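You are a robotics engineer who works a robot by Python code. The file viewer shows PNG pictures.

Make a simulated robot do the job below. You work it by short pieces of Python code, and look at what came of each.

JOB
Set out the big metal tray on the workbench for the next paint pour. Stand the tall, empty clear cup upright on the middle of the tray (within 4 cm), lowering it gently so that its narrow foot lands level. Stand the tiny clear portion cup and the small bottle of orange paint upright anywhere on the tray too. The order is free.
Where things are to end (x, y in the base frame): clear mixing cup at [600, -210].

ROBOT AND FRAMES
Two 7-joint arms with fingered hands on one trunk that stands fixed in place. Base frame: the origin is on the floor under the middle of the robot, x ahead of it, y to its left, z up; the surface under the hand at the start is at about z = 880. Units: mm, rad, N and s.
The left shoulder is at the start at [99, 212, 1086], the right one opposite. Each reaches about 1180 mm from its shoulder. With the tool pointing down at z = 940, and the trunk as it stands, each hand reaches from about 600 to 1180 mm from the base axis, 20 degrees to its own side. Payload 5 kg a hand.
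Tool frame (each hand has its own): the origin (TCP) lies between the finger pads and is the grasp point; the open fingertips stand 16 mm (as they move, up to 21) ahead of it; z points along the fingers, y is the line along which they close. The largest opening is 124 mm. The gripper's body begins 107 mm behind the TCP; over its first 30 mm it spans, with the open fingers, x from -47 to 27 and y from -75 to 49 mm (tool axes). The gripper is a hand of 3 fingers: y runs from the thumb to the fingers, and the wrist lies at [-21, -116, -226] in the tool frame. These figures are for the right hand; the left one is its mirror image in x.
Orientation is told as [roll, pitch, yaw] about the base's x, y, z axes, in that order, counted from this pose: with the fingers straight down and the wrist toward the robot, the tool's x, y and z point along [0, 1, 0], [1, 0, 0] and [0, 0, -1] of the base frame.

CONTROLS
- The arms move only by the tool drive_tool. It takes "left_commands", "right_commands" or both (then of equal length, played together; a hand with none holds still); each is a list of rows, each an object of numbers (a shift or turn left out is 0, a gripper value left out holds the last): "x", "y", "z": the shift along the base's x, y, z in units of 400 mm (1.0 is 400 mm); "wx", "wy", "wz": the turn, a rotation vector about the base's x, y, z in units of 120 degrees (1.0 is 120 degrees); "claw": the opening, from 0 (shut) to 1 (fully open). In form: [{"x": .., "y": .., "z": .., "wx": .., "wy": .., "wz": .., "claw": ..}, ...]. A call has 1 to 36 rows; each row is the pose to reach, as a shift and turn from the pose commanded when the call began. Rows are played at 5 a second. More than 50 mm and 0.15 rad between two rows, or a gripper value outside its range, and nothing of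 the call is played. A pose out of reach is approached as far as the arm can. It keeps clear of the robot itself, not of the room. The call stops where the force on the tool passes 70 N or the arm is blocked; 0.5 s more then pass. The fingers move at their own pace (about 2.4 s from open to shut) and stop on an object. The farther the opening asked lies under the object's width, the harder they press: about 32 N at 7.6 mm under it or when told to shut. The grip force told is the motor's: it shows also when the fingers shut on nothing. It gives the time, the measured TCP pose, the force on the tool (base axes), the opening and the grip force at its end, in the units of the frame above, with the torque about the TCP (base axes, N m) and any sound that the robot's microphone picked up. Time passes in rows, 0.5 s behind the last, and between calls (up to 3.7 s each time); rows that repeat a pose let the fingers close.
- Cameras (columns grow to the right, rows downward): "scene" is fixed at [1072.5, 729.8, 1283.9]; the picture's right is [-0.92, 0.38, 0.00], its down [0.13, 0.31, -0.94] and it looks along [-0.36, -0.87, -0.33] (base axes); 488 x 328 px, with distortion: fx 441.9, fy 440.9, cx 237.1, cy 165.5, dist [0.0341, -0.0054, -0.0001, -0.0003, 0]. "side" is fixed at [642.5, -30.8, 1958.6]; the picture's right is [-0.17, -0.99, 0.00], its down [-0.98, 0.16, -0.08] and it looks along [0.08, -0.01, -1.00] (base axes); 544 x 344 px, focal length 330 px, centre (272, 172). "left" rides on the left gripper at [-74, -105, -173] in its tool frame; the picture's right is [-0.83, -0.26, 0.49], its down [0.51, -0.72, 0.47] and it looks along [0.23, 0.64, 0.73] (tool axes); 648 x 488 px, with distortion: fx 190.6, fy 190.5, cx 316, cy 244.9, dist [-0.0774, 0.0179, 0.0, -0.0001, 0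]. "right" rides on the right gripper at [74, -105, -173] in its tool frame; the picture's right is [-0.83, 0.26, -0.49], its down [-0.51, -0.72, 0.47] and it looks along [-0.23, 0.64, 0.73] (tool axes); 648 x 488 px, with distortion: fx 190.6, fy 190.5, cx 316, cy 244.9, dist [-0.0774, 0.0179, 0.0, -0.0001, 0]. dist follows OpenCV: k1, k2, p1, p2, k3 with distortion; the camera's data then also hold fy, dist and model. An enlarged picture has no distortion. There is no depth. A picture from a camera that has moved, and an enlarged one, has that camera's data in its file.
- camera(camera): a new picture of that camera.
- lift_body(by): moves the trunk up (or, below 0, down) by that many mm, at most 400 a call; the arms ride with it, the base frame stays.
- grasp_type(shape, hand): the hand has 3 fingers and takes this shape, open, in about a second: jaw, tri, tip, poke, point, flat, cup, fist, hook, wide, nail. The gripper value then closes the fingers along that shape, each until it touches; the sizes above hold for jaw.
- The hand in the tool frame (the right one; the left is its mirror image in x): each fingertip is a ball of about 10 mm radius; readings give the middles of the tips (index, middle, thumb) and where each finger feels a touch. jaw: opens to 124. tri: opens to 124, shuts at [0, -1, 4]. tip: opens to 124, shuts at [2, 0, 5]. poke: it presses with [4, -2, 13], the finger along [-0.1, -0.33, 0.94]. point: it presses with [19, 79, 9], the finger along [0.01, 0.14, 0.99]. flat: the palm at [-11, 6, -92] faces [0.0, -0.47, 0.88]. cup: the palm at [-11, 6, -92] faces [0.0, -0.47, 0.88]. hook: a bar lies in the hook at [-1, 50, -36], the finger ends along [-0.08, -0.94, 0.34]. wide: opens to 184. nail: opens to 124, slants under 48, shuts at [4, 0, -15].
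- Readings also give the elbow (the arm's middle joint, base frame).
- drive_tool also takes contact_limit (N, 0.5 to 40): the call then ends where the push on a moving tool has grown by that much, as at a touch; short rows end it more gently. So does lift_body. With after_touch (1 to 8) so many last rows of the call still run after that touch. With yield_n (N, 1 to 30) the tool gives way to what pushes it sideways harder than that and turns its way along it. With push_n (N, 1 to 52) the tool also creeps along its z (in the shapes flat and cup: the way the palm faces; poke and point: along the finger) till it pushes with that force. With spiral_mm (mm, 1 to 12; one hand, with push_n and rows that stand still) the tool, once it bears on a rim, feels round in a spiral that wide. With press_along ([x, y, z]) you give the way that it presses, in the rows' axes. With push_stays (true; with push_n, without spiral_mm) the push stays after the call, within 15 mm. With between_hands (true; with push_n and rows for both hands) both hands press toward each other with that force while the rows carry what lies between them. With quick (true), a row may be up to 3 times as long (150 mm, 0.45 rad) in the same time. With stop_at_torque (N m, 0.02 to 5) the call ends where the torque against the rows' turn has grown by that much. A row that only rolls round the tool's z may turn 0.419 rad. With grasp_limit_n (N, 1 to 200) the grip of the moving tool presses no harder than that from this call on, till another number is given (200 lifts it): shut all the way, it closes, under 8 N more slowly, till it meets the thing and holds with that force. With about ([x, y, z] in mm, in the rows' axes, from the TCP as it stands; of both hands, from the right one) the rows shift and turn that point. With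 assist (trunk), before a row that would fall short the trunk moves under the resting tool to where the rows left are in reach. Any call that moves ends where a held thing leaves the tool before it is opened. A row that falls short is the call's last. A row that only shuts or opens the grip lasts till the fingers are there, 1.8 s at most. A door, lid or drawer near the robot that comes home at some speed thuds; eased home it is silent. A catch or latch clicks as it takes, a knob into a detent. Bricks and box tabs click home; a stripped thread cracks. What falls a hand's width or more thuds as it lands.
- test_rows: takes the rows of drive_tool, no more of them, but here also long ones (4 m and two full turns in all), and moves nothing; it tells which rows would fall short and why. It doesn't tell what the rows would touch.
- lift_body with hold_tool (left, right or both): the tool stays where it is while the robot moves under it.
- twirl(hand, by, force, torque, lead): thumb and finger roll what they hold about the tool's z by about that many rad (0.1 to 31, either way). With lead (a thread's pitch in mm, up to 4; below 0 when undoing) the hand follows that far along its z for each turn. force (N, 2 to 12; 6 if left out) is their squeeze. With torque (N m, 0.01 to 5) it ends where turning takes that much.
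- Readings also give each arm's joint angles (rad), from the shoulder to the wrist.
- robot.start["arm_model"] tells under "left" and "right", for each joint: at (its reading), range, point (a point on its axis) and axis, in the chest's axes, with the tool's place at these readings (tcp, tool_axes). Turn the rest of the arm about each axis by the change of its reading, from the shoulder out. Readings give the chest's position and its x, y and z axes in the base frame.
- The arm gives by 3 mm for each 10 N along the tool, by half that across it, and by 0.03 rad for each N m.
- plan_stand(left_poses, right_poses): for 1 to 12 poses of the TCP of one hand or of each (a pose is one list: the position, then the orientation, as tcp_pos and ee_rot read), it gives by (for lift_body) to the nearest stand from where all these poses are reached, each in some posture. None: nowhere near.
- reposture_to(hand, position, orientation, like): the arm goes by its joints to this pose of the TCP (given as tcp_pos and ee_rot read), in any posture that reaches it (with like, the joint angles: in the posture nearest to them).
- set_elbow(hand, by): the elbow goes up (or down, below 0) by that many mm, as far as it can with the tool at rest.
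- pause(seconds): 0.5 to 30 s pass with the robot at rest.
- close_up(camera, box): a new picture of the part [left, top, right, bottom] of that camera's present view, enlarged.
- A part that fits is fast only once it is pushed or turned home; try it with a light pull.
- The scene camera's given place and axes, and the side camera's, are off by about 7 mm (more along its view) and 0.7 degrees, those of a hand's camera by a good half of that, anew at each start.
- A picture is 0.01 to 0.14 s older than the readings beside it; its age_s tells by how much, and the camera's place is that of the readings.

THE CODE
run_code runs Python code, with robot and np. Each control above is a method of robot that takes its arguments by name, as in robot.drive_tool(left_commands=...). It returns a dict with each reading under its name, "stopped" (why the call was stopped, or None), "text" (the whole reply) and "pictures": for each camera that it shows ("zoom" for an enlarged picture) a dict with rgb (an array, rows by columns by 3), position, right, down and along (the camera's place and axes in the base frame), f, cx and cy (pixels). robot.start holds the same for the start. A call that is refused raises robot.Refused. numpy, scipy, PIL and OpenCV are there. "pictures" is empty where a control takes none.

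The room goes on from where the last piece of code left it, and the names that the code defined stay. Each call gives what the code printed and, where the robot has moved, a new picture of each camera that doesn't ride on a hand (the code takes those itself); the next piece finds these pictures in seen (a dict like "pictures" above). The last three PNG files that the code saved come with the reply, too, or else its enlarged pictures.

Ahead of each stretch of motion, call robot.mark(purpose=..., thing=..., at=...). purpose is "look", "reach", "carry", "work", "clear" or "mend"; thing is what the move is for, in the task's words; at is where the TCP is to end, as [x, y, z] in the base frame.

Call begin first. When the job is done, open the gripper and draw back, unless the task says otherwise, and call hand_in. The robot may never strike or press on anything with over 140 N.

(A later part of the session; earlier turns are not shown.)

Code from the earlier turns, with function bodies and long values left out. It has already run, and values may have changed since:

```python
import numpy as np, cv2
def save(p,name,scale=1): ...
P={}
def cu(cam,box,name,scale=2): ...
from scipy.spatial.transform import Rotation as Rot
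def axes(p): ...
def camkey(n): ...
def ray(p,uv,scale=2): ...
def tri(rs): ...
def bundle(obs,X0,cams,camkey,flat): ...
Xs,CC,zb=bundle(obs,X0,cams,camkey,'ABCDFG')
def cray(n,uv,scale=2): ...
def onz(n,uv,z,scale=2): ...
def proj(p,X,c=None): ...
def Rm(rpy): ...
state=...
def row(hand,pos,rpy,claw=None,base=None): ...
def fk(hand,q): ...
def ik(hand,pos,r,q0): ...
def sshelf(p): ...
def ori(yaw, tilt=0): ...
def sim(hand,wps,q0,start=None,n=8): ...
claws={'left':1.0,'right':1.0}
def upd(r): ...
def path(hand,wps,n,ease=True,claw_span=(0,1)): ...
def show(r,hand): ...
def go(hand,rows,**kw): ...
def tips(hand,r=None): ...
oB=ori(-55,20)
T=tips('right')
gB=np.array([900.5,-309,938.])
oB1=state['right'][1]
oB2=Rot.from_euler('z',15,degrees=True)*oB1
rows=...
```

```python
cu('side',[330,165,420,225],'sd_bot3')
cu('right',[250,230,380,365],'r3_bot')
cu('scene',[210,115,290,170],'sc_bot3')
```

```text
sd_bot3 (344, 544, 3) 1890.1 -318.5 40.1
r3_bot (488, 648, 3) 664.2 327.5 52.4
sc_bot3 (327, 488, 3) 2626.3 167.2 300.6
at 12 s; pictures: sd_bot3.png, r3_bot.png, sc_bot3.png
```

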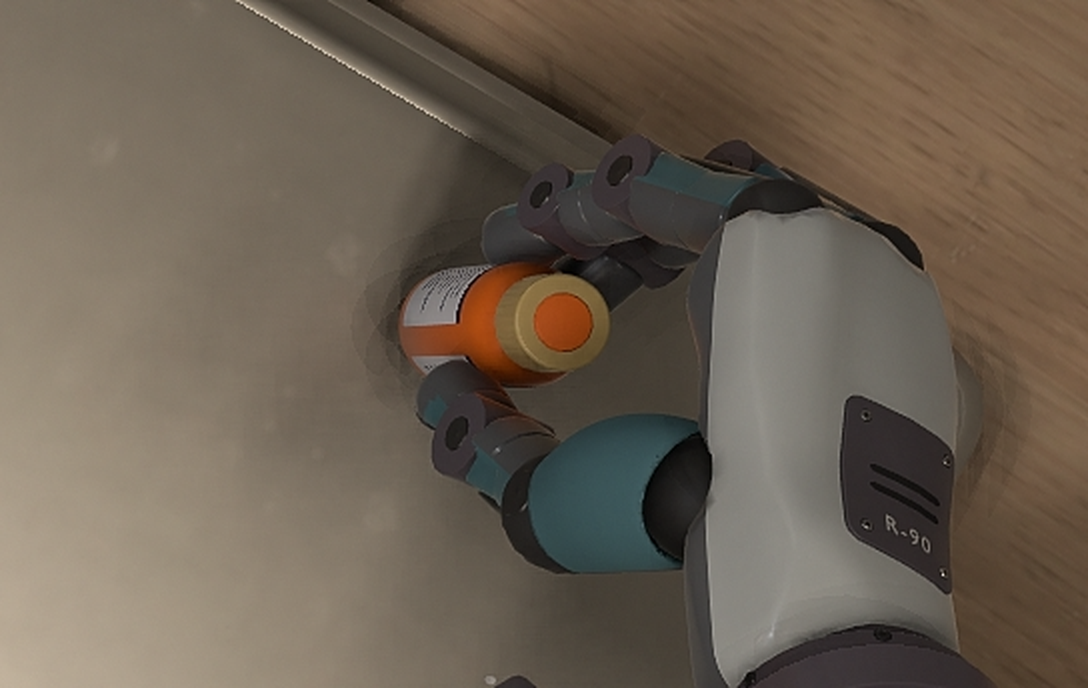

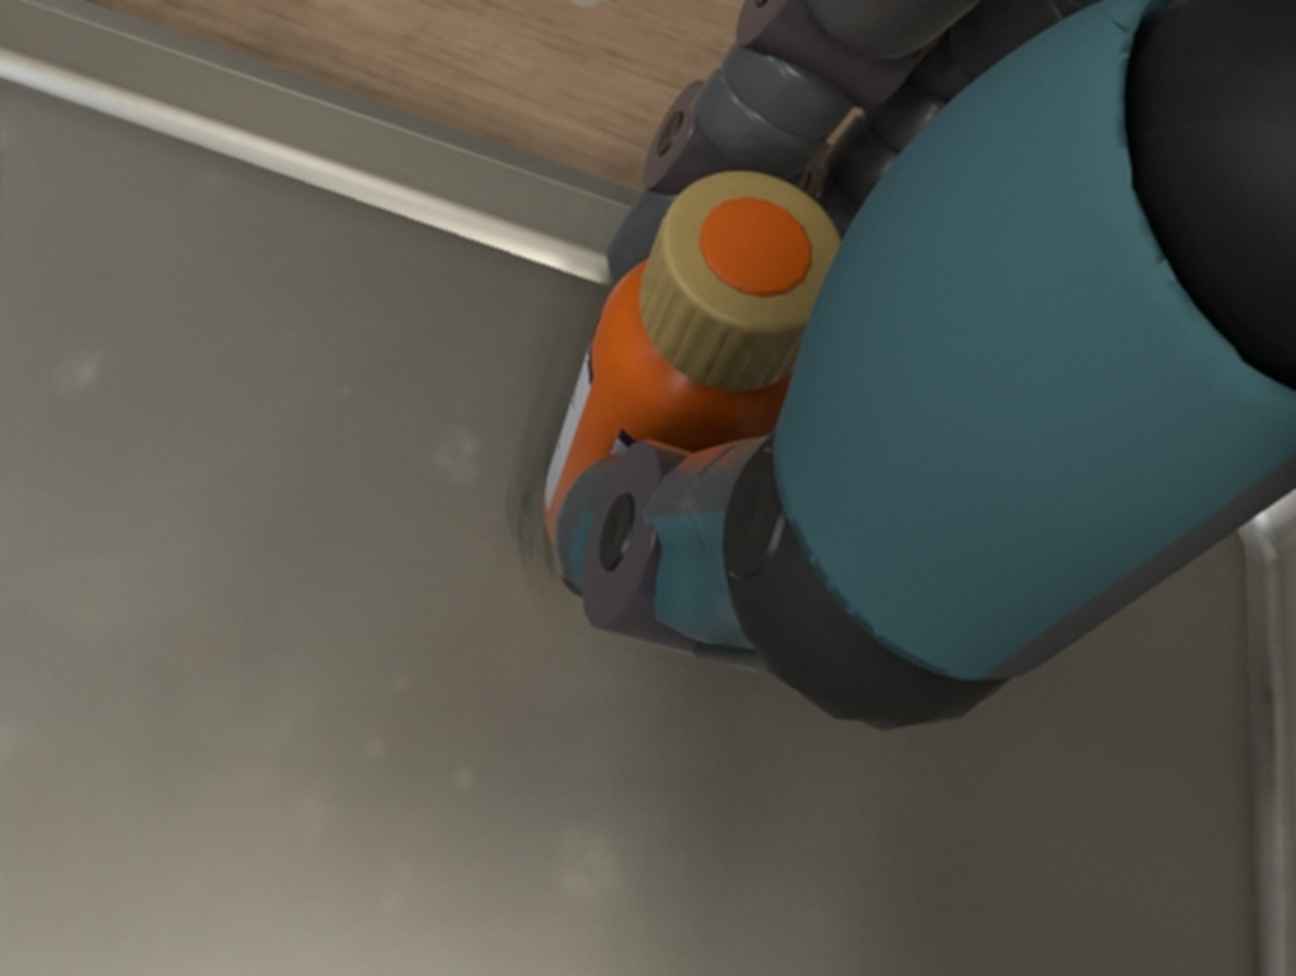

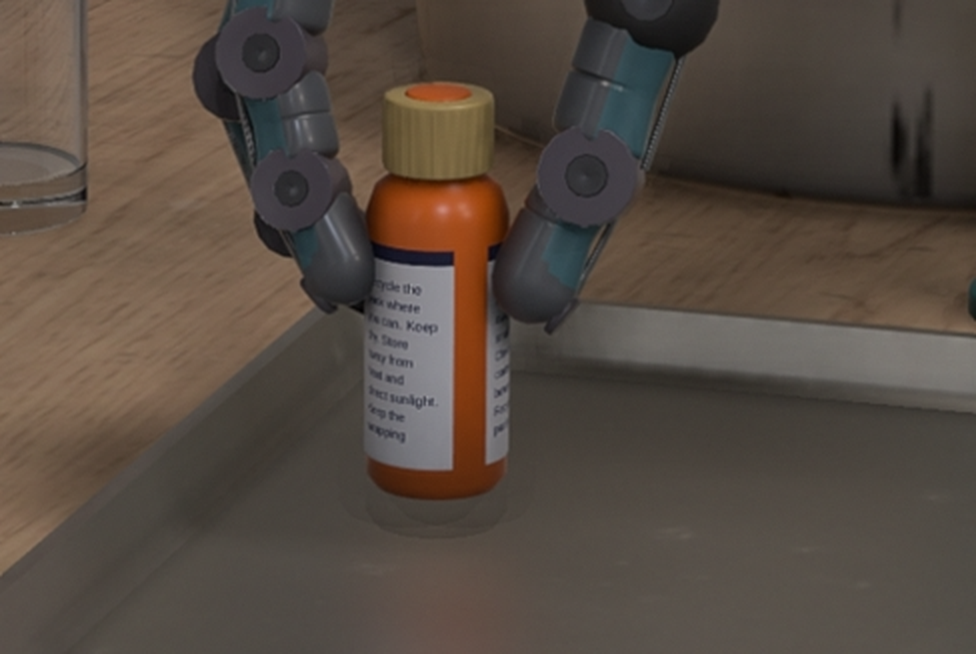

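```python
def down(hand,steps,limit):
    rows=[dict(z=-float(s)/400) for s in np.cumsum(steps)]
    return go(hand,rows,contact_limit=limit)
r=down('right',[2.5,2.5,2,1.5]+[1]*8,2.0)
cu('scene',[210,115,290,170],'sc_bot4')
```

```text
stopped stopped in row 6 (right hand): the force on the tool changed by as much as was asked; the commanded pose now lies on the row's line, as far along as the tool got
time_s: 13.2
right_tcp_pos: [609.0, -345.3, 939.2]
right_ee_rot: [0.339, -0.004, -0.7]
right_force: [0.6, 1.3, -0.3]
right_wrist_torque: [0.0, -0.02, -0.03]
right_opening: 22.7
right_grip_force: 10.0
right_shape: jaw
right_fingertips: [[8.5, 19.9, 5.2], [-16.6, 18.1, 3.6], [1.3, -24.8, 3.8]]
right_touch: [[6.1, 12.1, 3.8], [-13.0, 11.4, 4.9], [-0.5, -17.6, 2.6]]
right_joint angles: [0.087, 1.724, 0.663, 2.431, 1.045, -1.328, 1.857]
right_elbow: [171.1, -680.2, 1148.3]
right joints allow a turn about the tool's z of: [1.396, -4.538]
trunk travel left (down, up): [-272.0, 291.0]
chest position: [83.1, 0.9, 1095.1]
chest axes: [[0.8059, 0.0, -0.5921], [0.0, 1.0, -0.0001], [0.5921, 0.0, 0.8059]]
stopped in row 6 (right hand): the force on the tool changed by as much as was asked; the commanded pose now lies on the row's line, as far along as the tool got
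sc_bot4 (327, 488, 3) 2626.3 167.2 300.6
at 13 s; pictures: scene, side, sc_bot4.png
```

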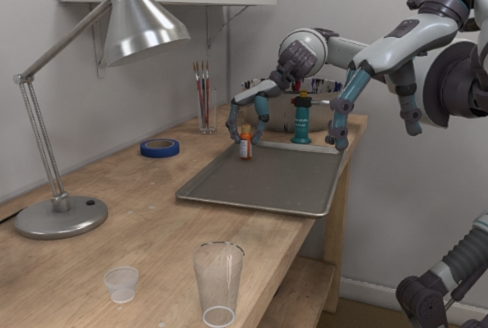

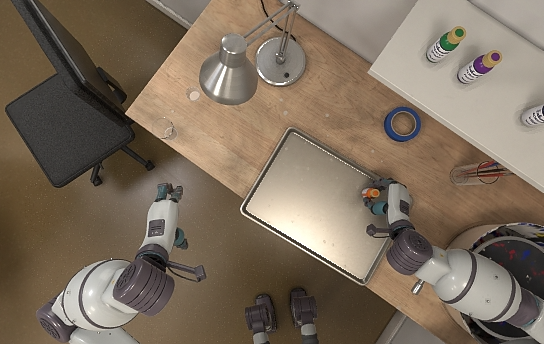

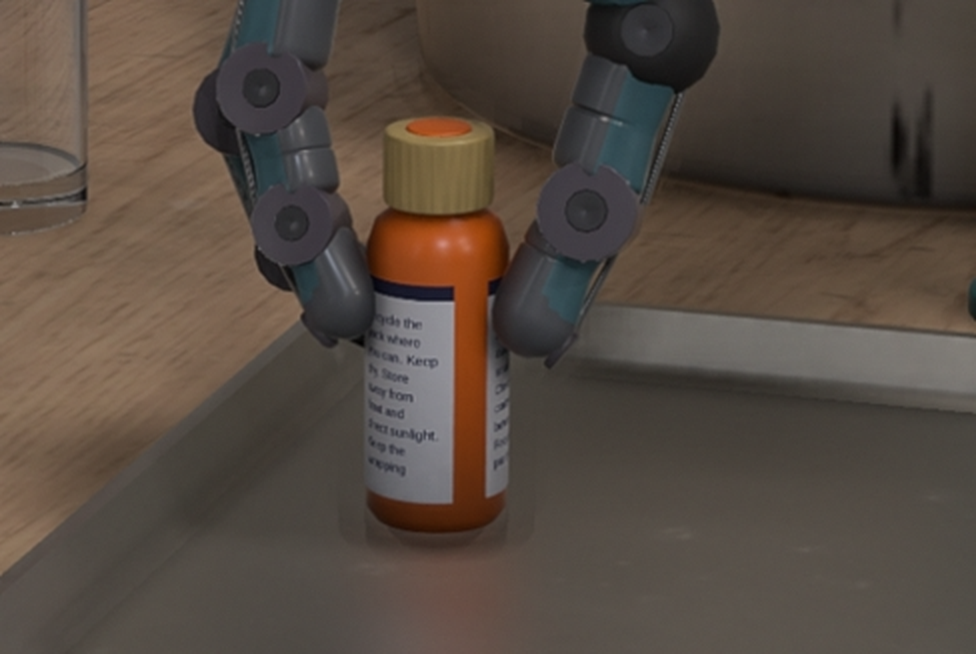

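```python
r=down('right',[0.8]*7,3.5)
cu('scene',[210,115,290,170],'sc_bot5')
```

```text
stopped stopped in row 4 (right hand): the force on the tool changed by as much as was asked; the commanded pose now lies on the row's line, as far along as the tool got
time_s: 14.6
right_tcp_pos: [610.7, -346.3, 938.4]
right_ee_rot: [0.339, -0.004, -0.7]
right_force: [-0.1, -0.6, 1.0]
right_wrist_torque: [-0.01, -0.03, -0.01]
right_opening: 22.9
right_grip_force: 10.3
right_shape: jaw
right_fingertips: [[8.5, 19.9, 5.2], [-16.6, 18.1, 3.6], [1.3, -24.8, 3.8]]
right_touch: [[5.6, 11.7, 3.5], [-12.5, 10.7, 5.1], [-1.1, -18.4, 2.5]]
right_joint angles: [0.087, 1.726, 0.663, 2.429, 1.045, -1.326, 1.857]
right_elbow: [171.1, -680.2, 1148.3]
right joints allow a turn about the tool's z of: [1.396, -4.538]
trunk travel left (down, up): [-272.0, 291.0]
chest position: [83.0, 0.9, 1095.1]
chest axes: [[0.8059, 0.0, -0.592], [0.0, 1.0, -0.0001], [0.592, 0.0001, 0.8059]]
stopped in row 4 (right hand): the force on the tool changed by as much as was asked; the commanded pose now lies on the row's line, as far along as the tool got
sc_bot5 (327, 488, 3) 2626.3 167.2 300.6
at 15 s; pictures: scene, side, sc_bot5.png
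```

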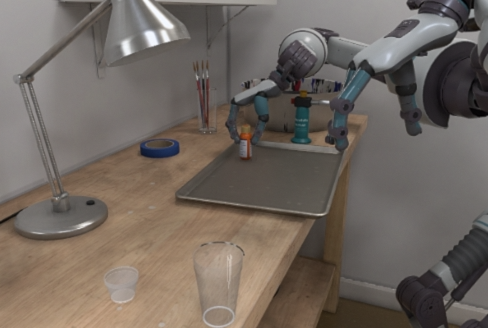

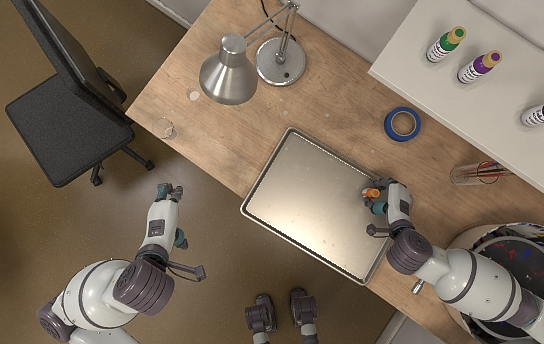

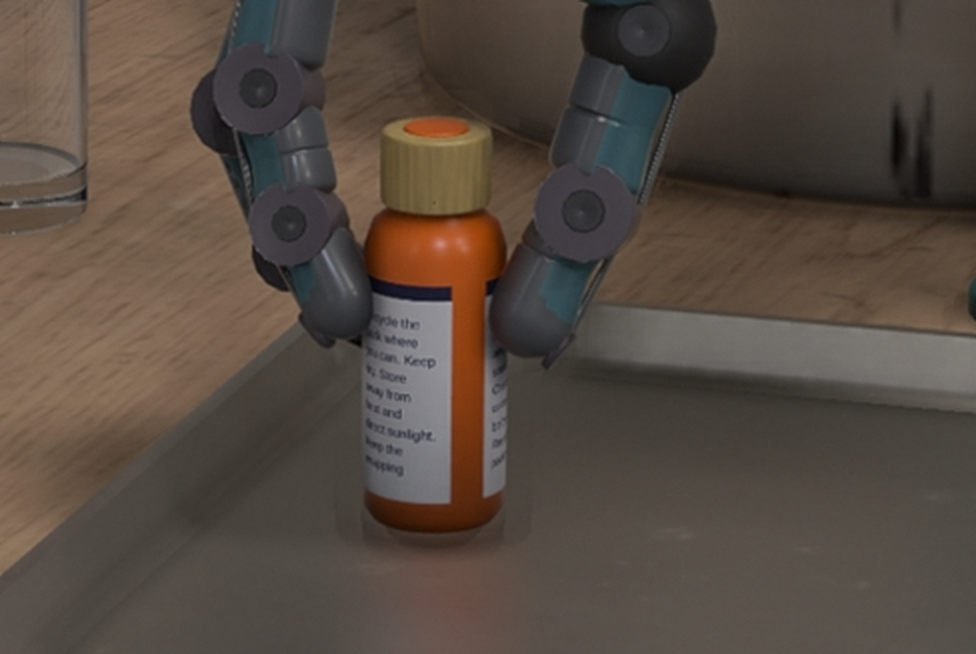

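```python
robot.mark(purpose='clear',thing='small bottle of orange paint',at=[630,-435,1050])
claws['right']=0.62
o=state['right'][1]
rows,poses=path('right',[([602,-358,975],o),([602,-380,1020],o),([630,-435,1050],o)],9)
rows=[dict(claw=0.62)]+rows
print(robot.test_rows(right_commands=rows)['text'])
r=go('right',rows)
cu('scene',[210,105,300,175],'sc_bot6')
```

```text
max step 22.5 0.0
every row is in reach
right fingertips at the last pose, as now bent (base frame): [[651.0, -439.0, 1049.0], [635.0, -456.0, 1041.0], [613.0, -416.0, 1047.0]]
stopped None
time_s: 18.4
right_tcp_pos: [631.2, -432.7, 1050.2]
right_ee_rot: [0.339, -0.001, -0.697]
right_force: [0.4, -0.9, 0.0]
right_wrist_torque: [0.0, 0.02, -0.03]
right_opening: 78.1
right_grip_force: 0.2
right_shape: jaw
right_fingertips: [[8.4, 48.2, 5.2], [-15.7, 47.8, 4.6], [0.7, -49.6, 4.3]]
right_joint angles: [0.281, 1.63, 0.752, 2.225, 1.269, -1.438, 1.494]
right_elbow: [142.3, -692.8, 1125.7]
right joints allow a turn about the tool's z of: [2.269, -4.189]
trunk travel left (down, up): [-272.0, 291.0]
chest position: [83.2, 0.8, 1095.1]
chest axes: [[0.8058, 0.0, -0.5921], [0.0, 1.0, 0.0], [0.5921, -0.0001, 0.8058]]
sc_bot6 (327, 488, 3) 2064.1 160.2 282.9
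at 18 s; pictures: scene, side, sc_bot6.png
```

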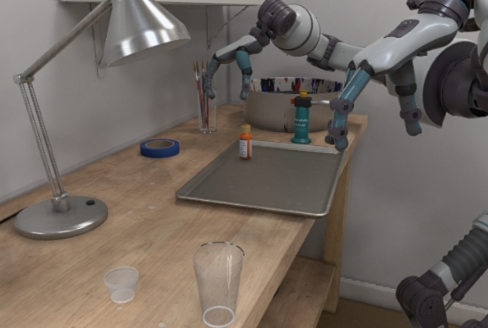

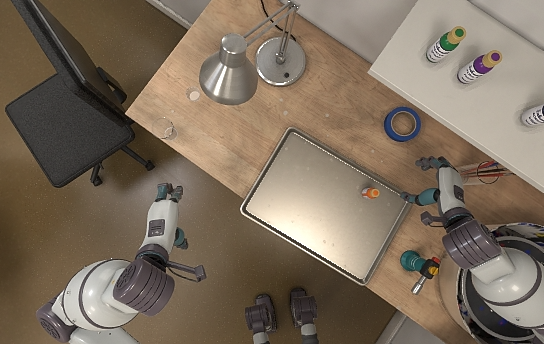

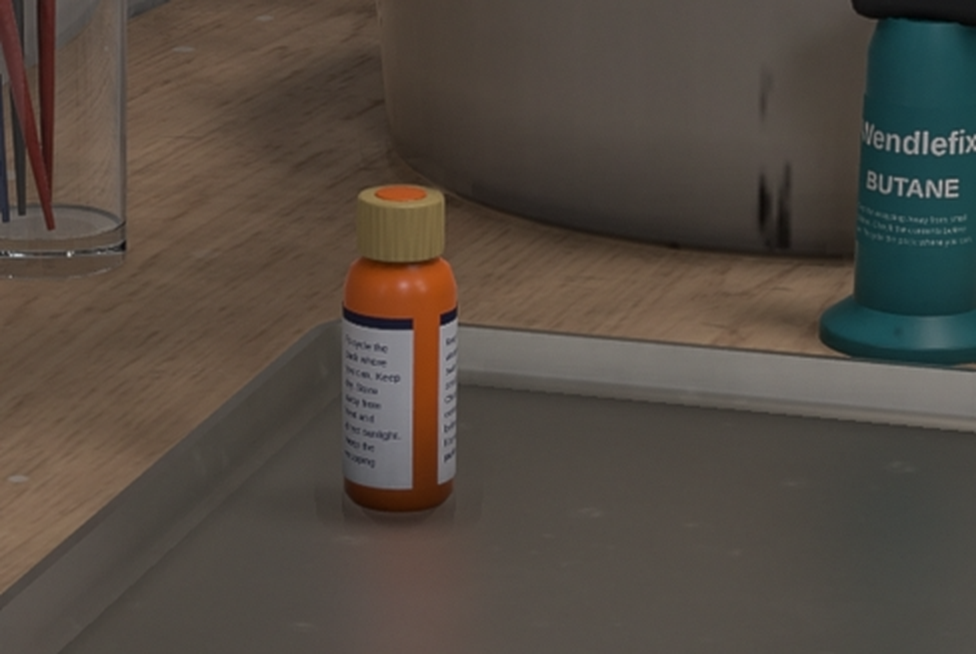

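```python
oT=ori(-10)
rows,poses=path('left',[([860,246,1045],oT,0.82),([904,253,1015],oT,0.8)],12)
print(robot.test_rows(left_commands=rows)['text'])
robot.mark(purpose='reach',thing='tall clear mixing cup',at=[905,252,966])
r=go('left',rows)
print(tips('left').round(1))
cu('left',[270,215,430,385],'l1_cup')
cu('scene',[140,190,300,328],'sc_cup1')
cu('side',[125,90,215,165],'sd_cup1')
T=tips('left')
print('tips l1',(proj(P['l1_cup'],T)*2+.5).round(1))
print('tips sc',(proj(P['sc_cup1'],T,CC['scene'])*2+.5).round(1))
print('tips sd',(proj(P['sd_cup1'],T,CC['side'])*2+.5).round(1))
for k in('A','B','tfoot','trim','sfoot','srim'): print(k,(proj(P['l1_cup'],Xs[k])*2+.5).round(1))
```

```text
max step 29.4 0.033
every row is in reach
left fingertips at the last pose, as now bent (base frame): [[972.0, 231.0, 1011.0], [976.0, 256.0, 1010.0], [832.0, 265.0, 1013.0]]
stopped None
time_s: 21.3
left_tcp_pos: [901.6, 254.1, 1014.0]
left_ee_rot: [-0.003, 0.003, -0.179]
left_force: [-0.3, 0.0, 1.1]
left_wrist_torque: [-0.01, 0.04, -0.02]
left_opening: 98.7
left_grip_force: 0.0
left_shape: jaw
left_fingertips: [[-8.1, 60.5, 5.1], [15.7, 59.8, 4.7], [0.4, -60.5, 3.1]]
left_joint angles: [2.014, 0.745, -0.922, 1.524, 1.091, -1.494, 0.44]
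left_elbow: [469.2, 514.4, 1030.4]
left joints allow a turn about the tool's z of: [1.92, -2.443]
trunk travel left (down, up): [-272.0, 291.0]
chest position: [83.3, 1.0, 1094.3]
chest axes: [[0.8052, 0.0, -0.593], [0.0, 1.0, 0.0], [0.593, -0.0001, 0.8052]]
[[ 959.7  235.3 1008.7]
 [ 963.2  258.9 1009.1]
 [ 842.1  265.3 1011.1]]
l1_cup (488, 648, 3) 516.5 224.5 83.3
sc_cup1 (327, 488, 3) 1051.8 284.4 -58.5
sd_cup1 (344, 544, 3) 1512.1 739.8 376.1
tips l1 [[410.5 160.7]
 [331.4 210.5]
 [531.2 695.1]]
tips sc [[266.7 226.6]
 [276.5 269.7]
 [715.8 188.3]]
tips sd [[474.  162.2]
 [399.2 162.8]
 [428.6 534. ]]
A [[563.1 294.9]]
B [[621.8 115.1]]
tfoot [[642.9 501.5]]
trim [[500.6 406.6]]
sfoot [[686.6  82.6]]
srim [[657.5  30.7]]
at 22 s; pictures: scene, side, l1_cup.png, sc_cup1.png, sd_cup1.png
```

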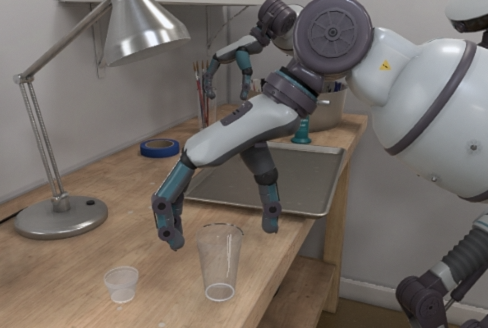

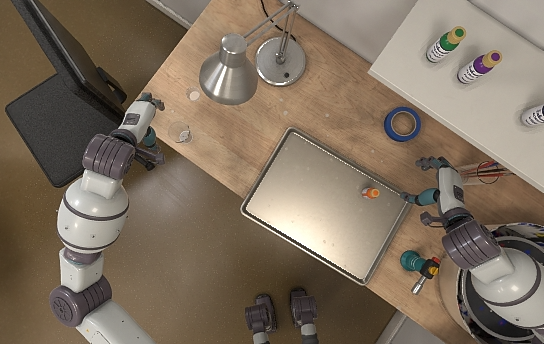

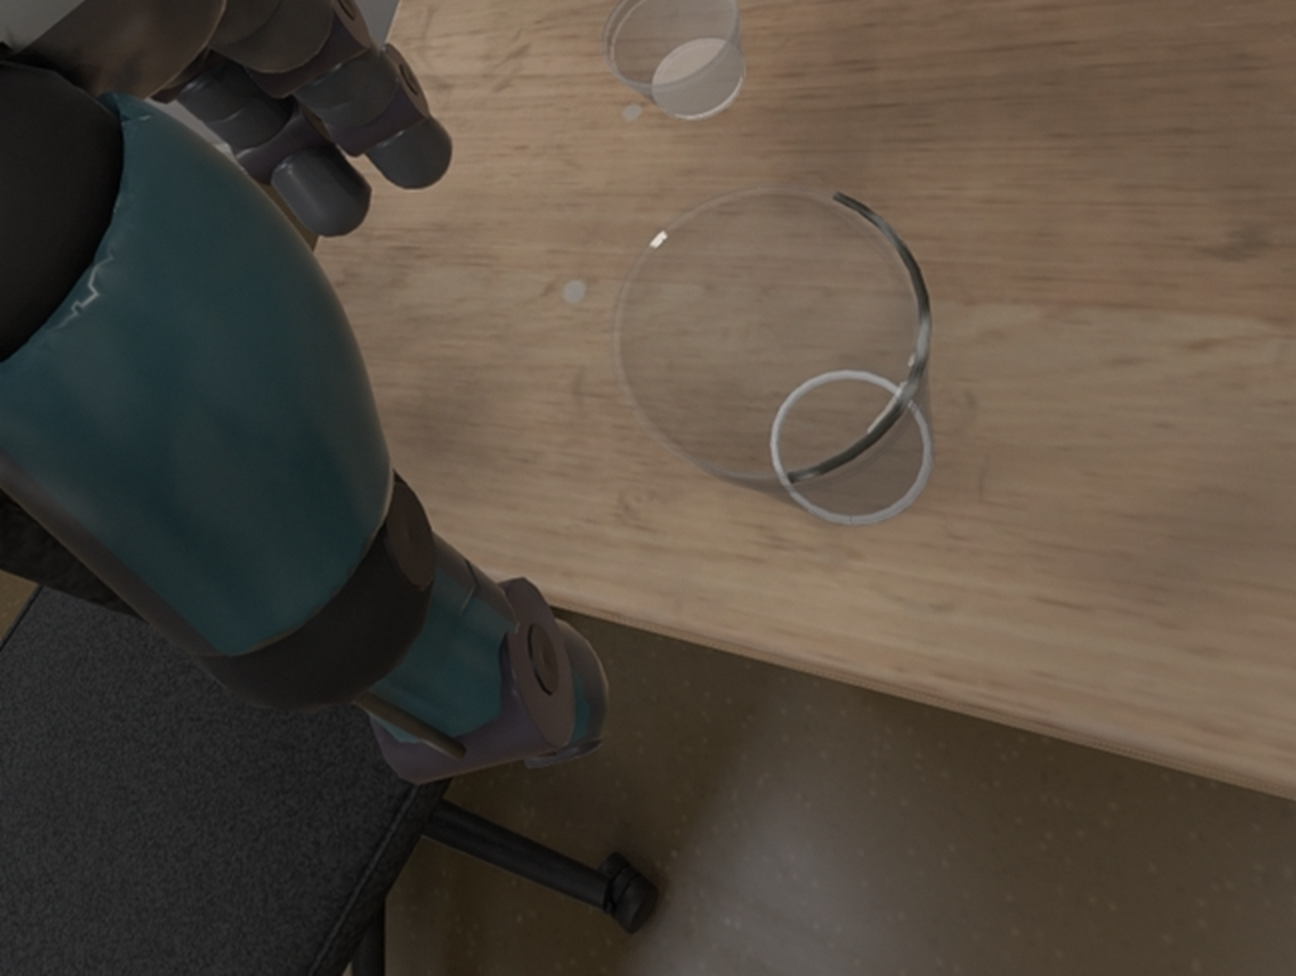

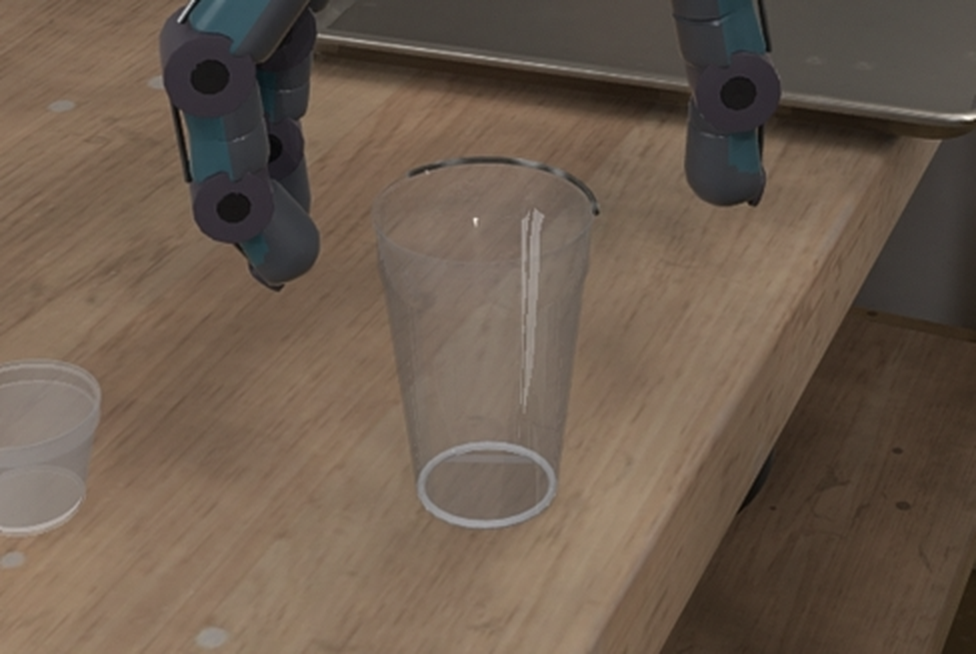

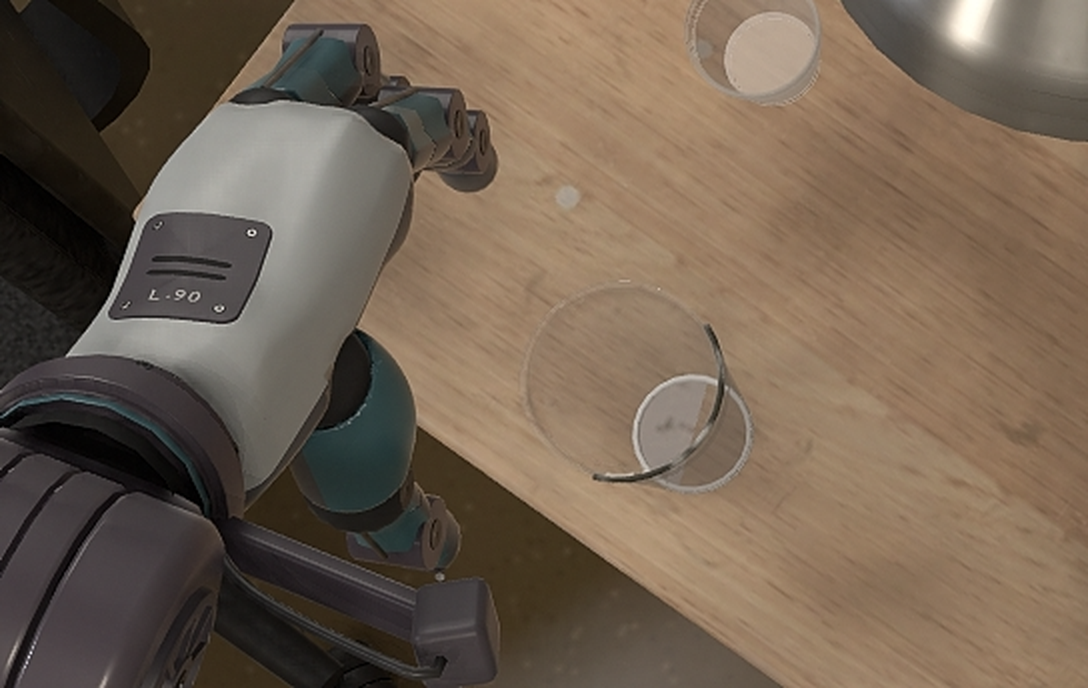

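```python
def ck2(n): return {'sd':'side','sc':'scene'}.get(n.split('_')[0],'L1')
obs2={
'A':{'sd_cups':(471,358),'sc_cups':(388,607),'l1_cup':(574,291),'sd_cup1':(567,197),'sc_cup1':(211,637)},
'B':{'sd_cups':(616,201),'sc_cups':(160,518),'l1_cup':(632,112)},
'tfoot':{'l1_cup':(852,447),'sd_cup1':(692,433),'sc_cup1':(487,485)},
'trim':{'l1_cup':(773,335),'sd_cup1':(624,381),'sc_cup1':(485,211)},
'sfoot':{'l1_cup':(698,79),'sd_cup1':(772,58),'sc_cups':(179,450)},
}
for k,o in obs2.items():
    rs=[cray(n,uv) if ck2(n)!='L1' else ray(P[n],uv) for n,uv in o.items()]
    X,e=tri(rs);print(k,X.round(1),e,'fixed only',tri([x for x,n in zip(rs,o) if ck2(n)!='L1'])[0].round(1))
print('index tip',tri([cray('sd_cup1',(467,165)),cray('sc_cup1',(283,247))]))
print('thumb tip',tri([cray('sd_cup1',(430,536)),cray('sc_cup1',(720,172))]),T.round(1))
a=P['sc_cup1']['rgb'].astype(float)
b=cu('scene',[140,190,300,328],'sc_cup1b')['rgb'].astype(float)
print('diff',np.abs(cv2.GaussianBlur(a-b,(0,0),1.5)).max())
save(seen['side'],'side1.png',2.5)
```

```text
A [982.4 237.1 885. ] [1.3, 0.3, 2.9, 1.5, 0.1] fixed only [982.5 238.3 885.7]
B [1028.5  180.5  884.6] [1.8, 0.4, 1.9] fixed only [1028.8  182.2  885.5]
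tfoot [886.9 200.7 886.8] [6.0, 5.4, 1.3] fixed only [888.5 205.5 888.9]
trim [885.1 199.5 980.9] [5.9, 5.8, 0.7] fixed only [887.5 204.3 983.1]
sfoot [1020.1  155.6  886.7] [2.3, 2.2, 0.4] fixed only [1020.5  157.6  887.6]
index tip (array([ 958.48740451,  239.32459641, 1004.83611122]), [2.0, 2.0])
thumb tip (array([ 840.40797156,  263.74995671, 1015.01818645]), [0.2, 0.2]) [[ 959.7  235.3 1008.7]
 [ 963.2  258.9 1009.1]
 [ 842.1  265.3 1011.1]]
sc_cup1b (327, 488, 3) 1051.8 284.4 -58.5
diff 1.5994862864570025
at 22 s; pictures: sc_cup1b.png, side1.png
```

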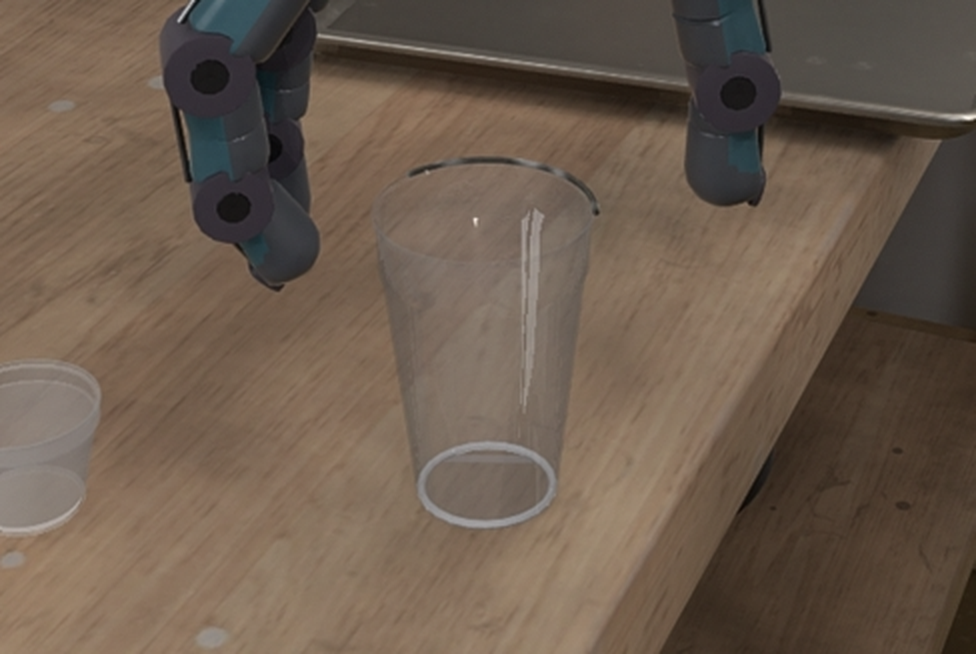

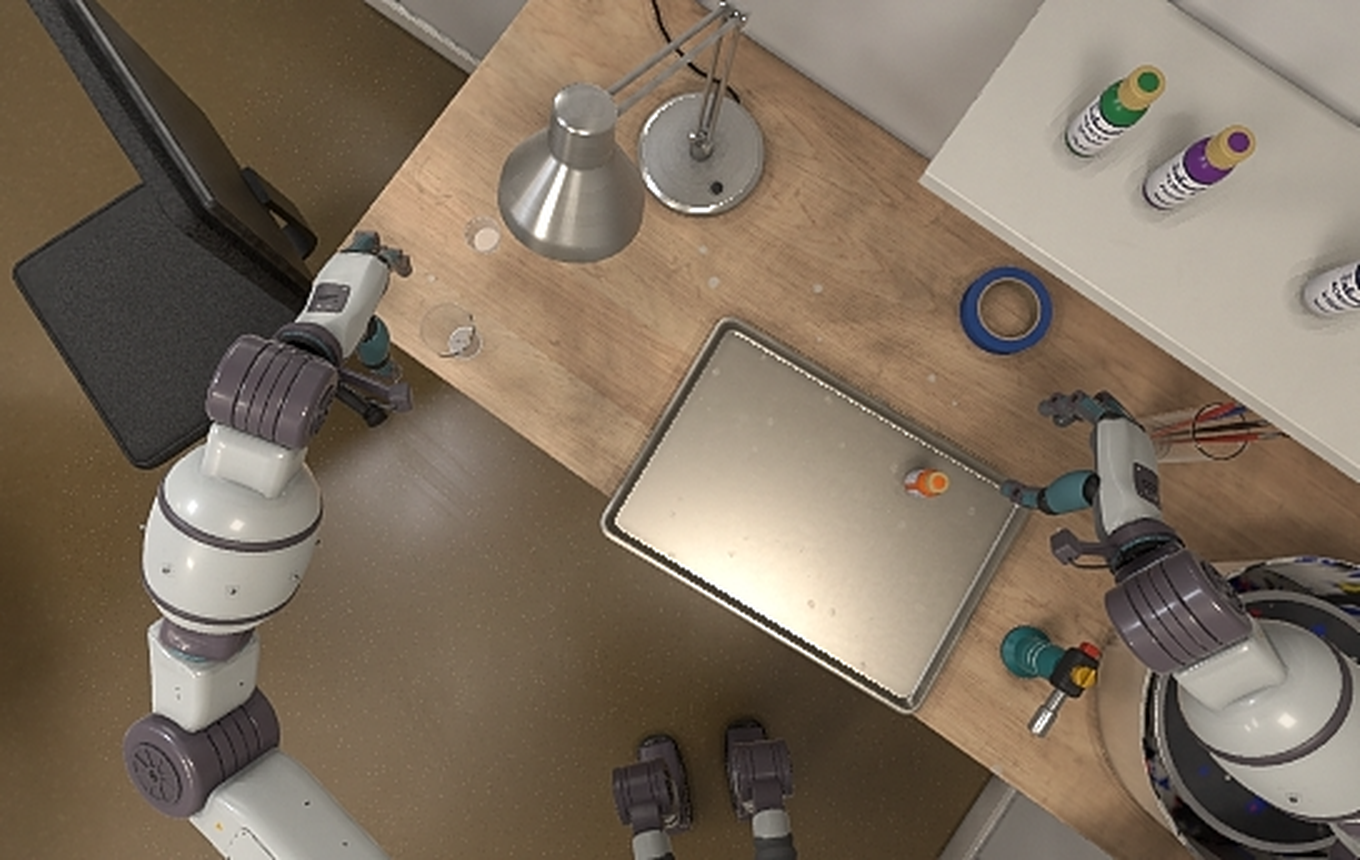

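```python
for cam,box,n in [('left',[270,215,430,385],'l1_cup'),('side',[125,90,215,165],'sd_cup1')]:
    a=P[n]['rgb'].astype(float)
    p=cu(cam,box,n+'b');b=p['rgb'].astype(float)
    print('diff',np.abs(cv2.GaussianBlur(a-b,(0,0),1.5)).max(),p['position'],P[n]['position'],p['age_s'])
cu('right',[60,40,260,200],'r4_cup')
```

```text
l1_cupb (488, 648, 3) 516.5 224.5 83.3
diff 23.37327936524977 [ 786.1  200.9 1187.6] [ 786.1  200.9 1187.6] 0.025
sd_cup1b (344, 544, 3) 1512.1 739.8 376.1
diff 1.5902835771721426 [ 642.5  -30.8 1958.6] [ 642.5  -30.8 1958.6] 0.11
r4_cup (488, 648, 3) 521.4 783.2 611.7
at 22 s; pictures: l1_cupb.png, sd_cup1b.png, r4_cup.png
```

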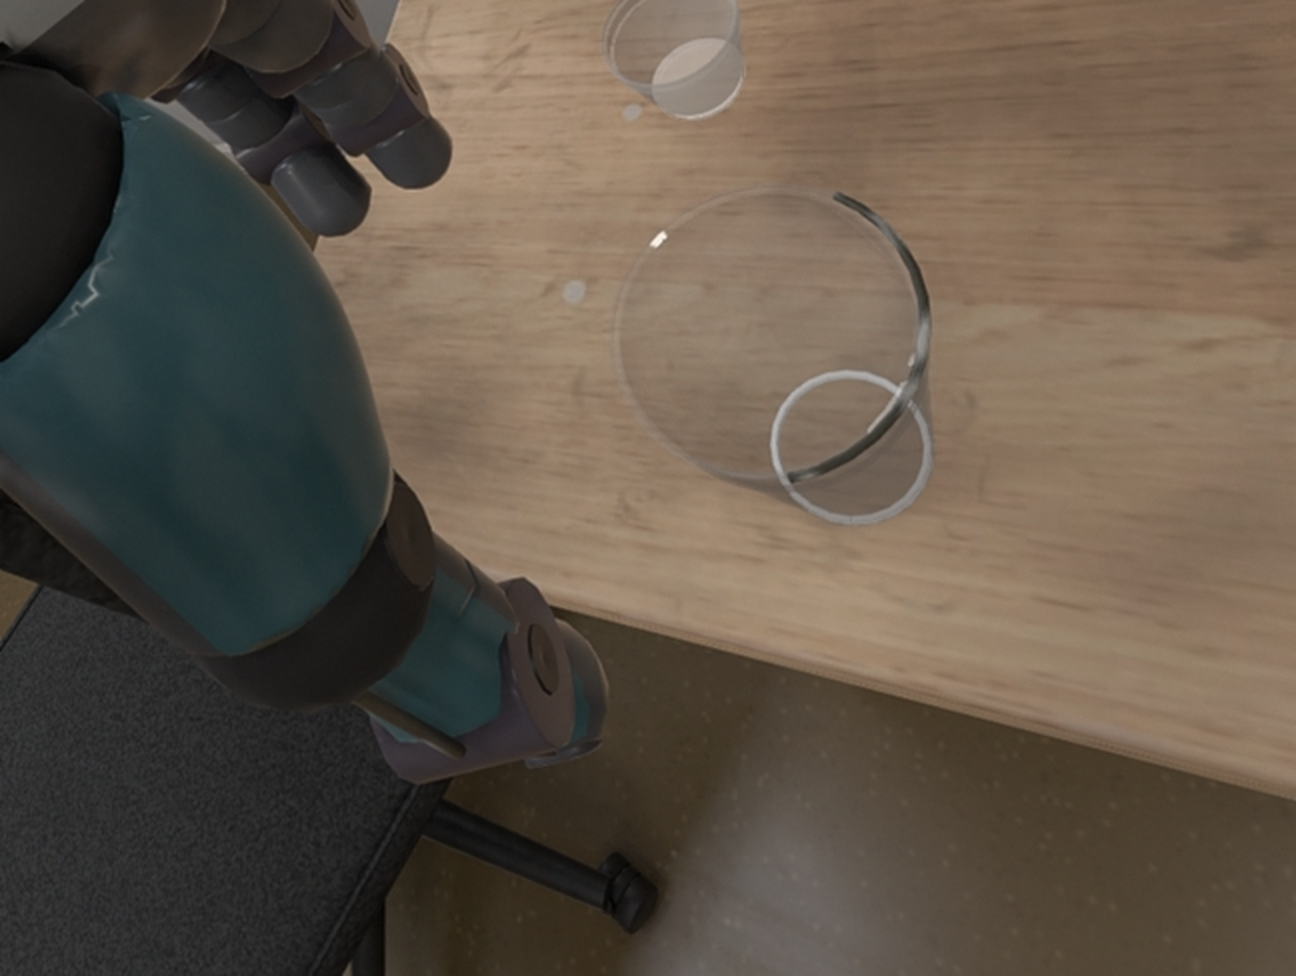

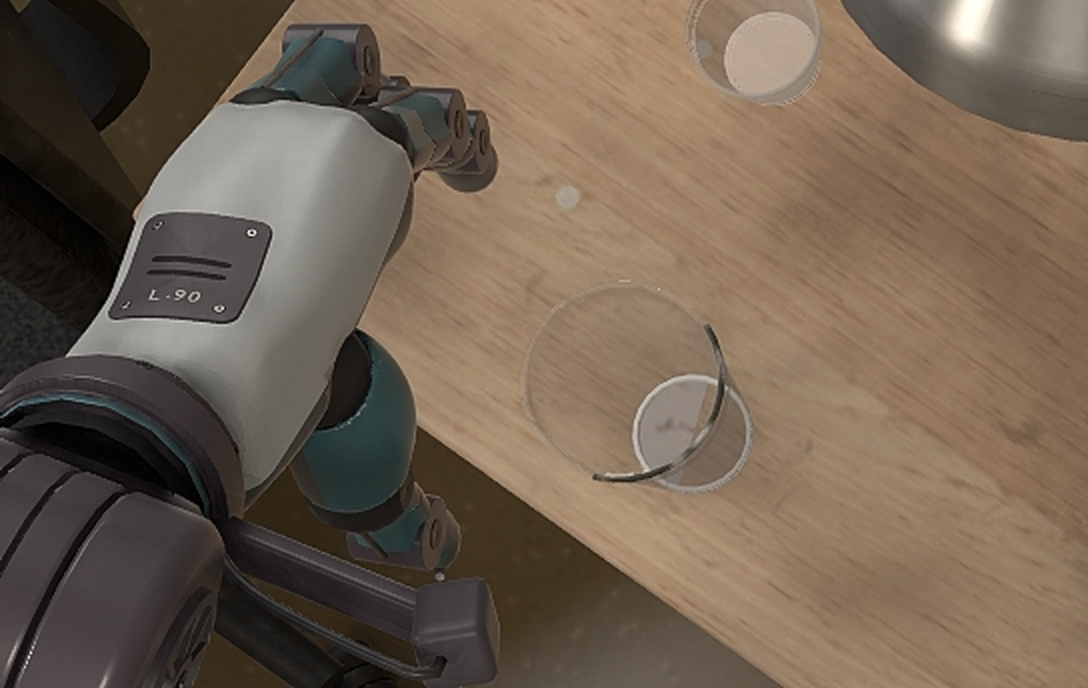

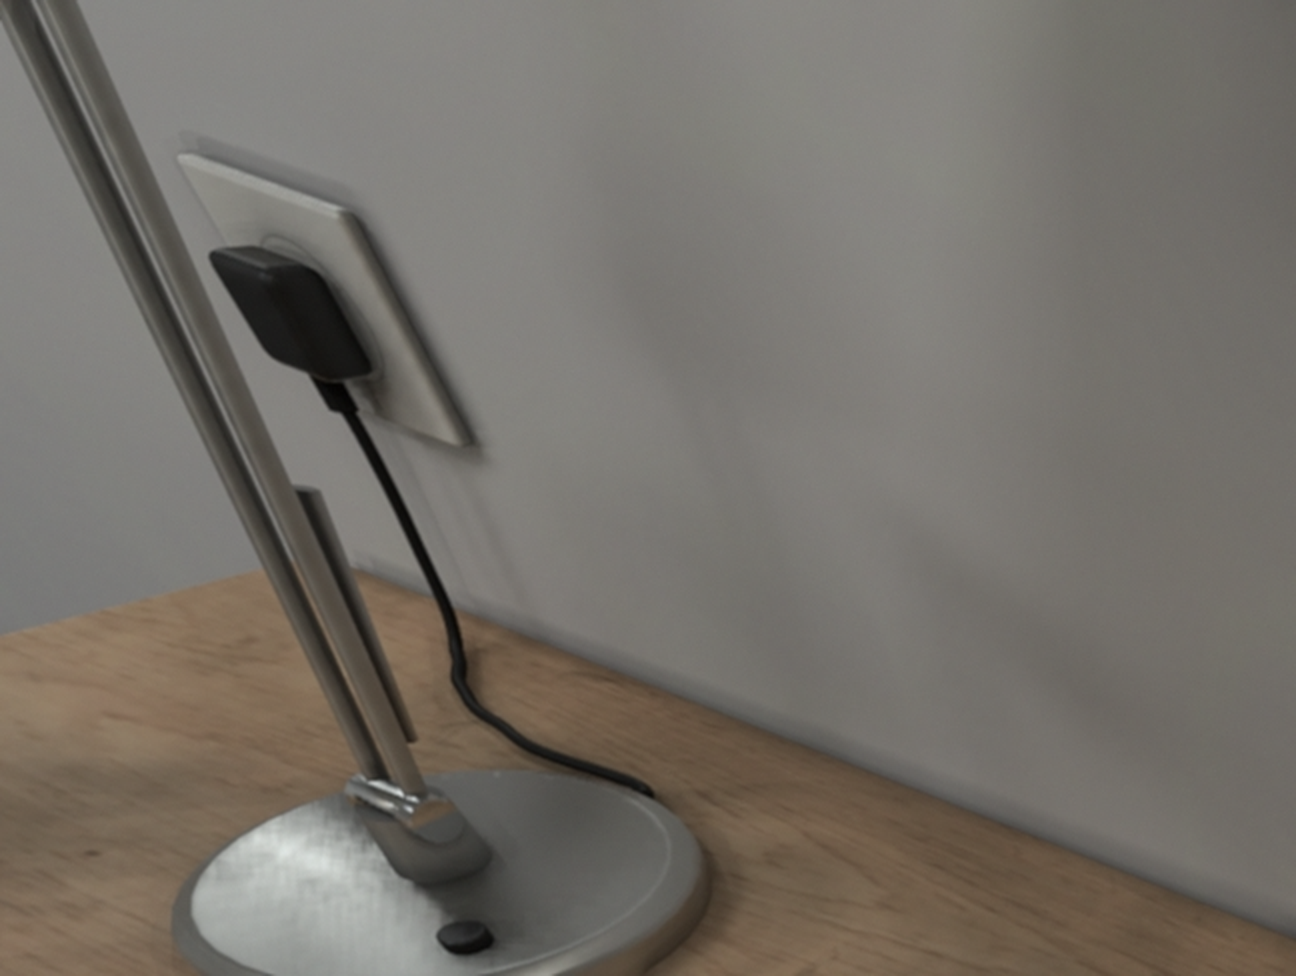

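```python
def onz_raw(n,uv,z):
    o,d=ray(P[n],uv);return o+d*(z-o[2])/d[2]
print('side',onz('sd_cup1',(692,433),886.3).round(1),P['sd_cup1']['age_s'])
print('scene',onz('sc_cup1',(487,485),886.3).round(1),P['sc_cup1']['age_s'])
print('left',onz_raw('l1_cup',(852,447),886.3).round(1),P['l1_cup']['age_s'],'A',onz_raw('l1_cup',(574,291),885.6).round(1))
r=robot.pause(seconds=0.7);upd(r);show(r,'left')
cu('left',[270,215,430,385],'l2_cup')
cu('scene',[140,190,300,328],'sc_cup2')
cu('side',[125,90,215,165],'sd_cup2')
```

```text
side [889.3 206.  886.3] 0.11
scene [887.1 202.2 886.3] 0.086
left [885.1 195.  886.3] 0.025 A [981.2 234.2 885.6]
stopped None
time_s: 22.2
left_tcp_pos: [901.5, 254.3, 1014.0]
left_ee_rot: [-0.003, 0.001, -0.179]
left_force: [0.4, 0.1, 0.1]
left_mean force: [-0.03, 0.08, 0.3]
left_wrist_torque: [0.0, 0.02, 0.01]
left_opening: 98.7
left_grip_force: 0.0
left_shape: jaw
left_fingertips: [[-8.1, 60.5, 5.1], [15.7, 59.8, 4.7], [0.4, -60.5, 3.1]]
left_joint angles: [2.012, 0.747, -0.922, 1.525, 1.089, -1.494, 0.442]
left_elbow: [467.4, 515.4, 1031.7]
trunk travel left (down, up): [-272.0, 291.0]
chest position: [83.3, 1.1, 1094.3]
chest axes: [[0.8052, 0.0, -0.593], [0.0, 1.0, 0.0], [0.593, 0.0, 0.8052]]
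l2_cup (488, 648, 3) 516.5 224.5 83.3
sc_cup2 (327, 488, 3) 1051.8 284.4 -58.5
sd_cup2 (344, 544, 3) 1512.1 739.8 376.1
at 22 s; pictures: scene, side, l2_cup.png, sc_cup2.png, sd_cup2.png
```

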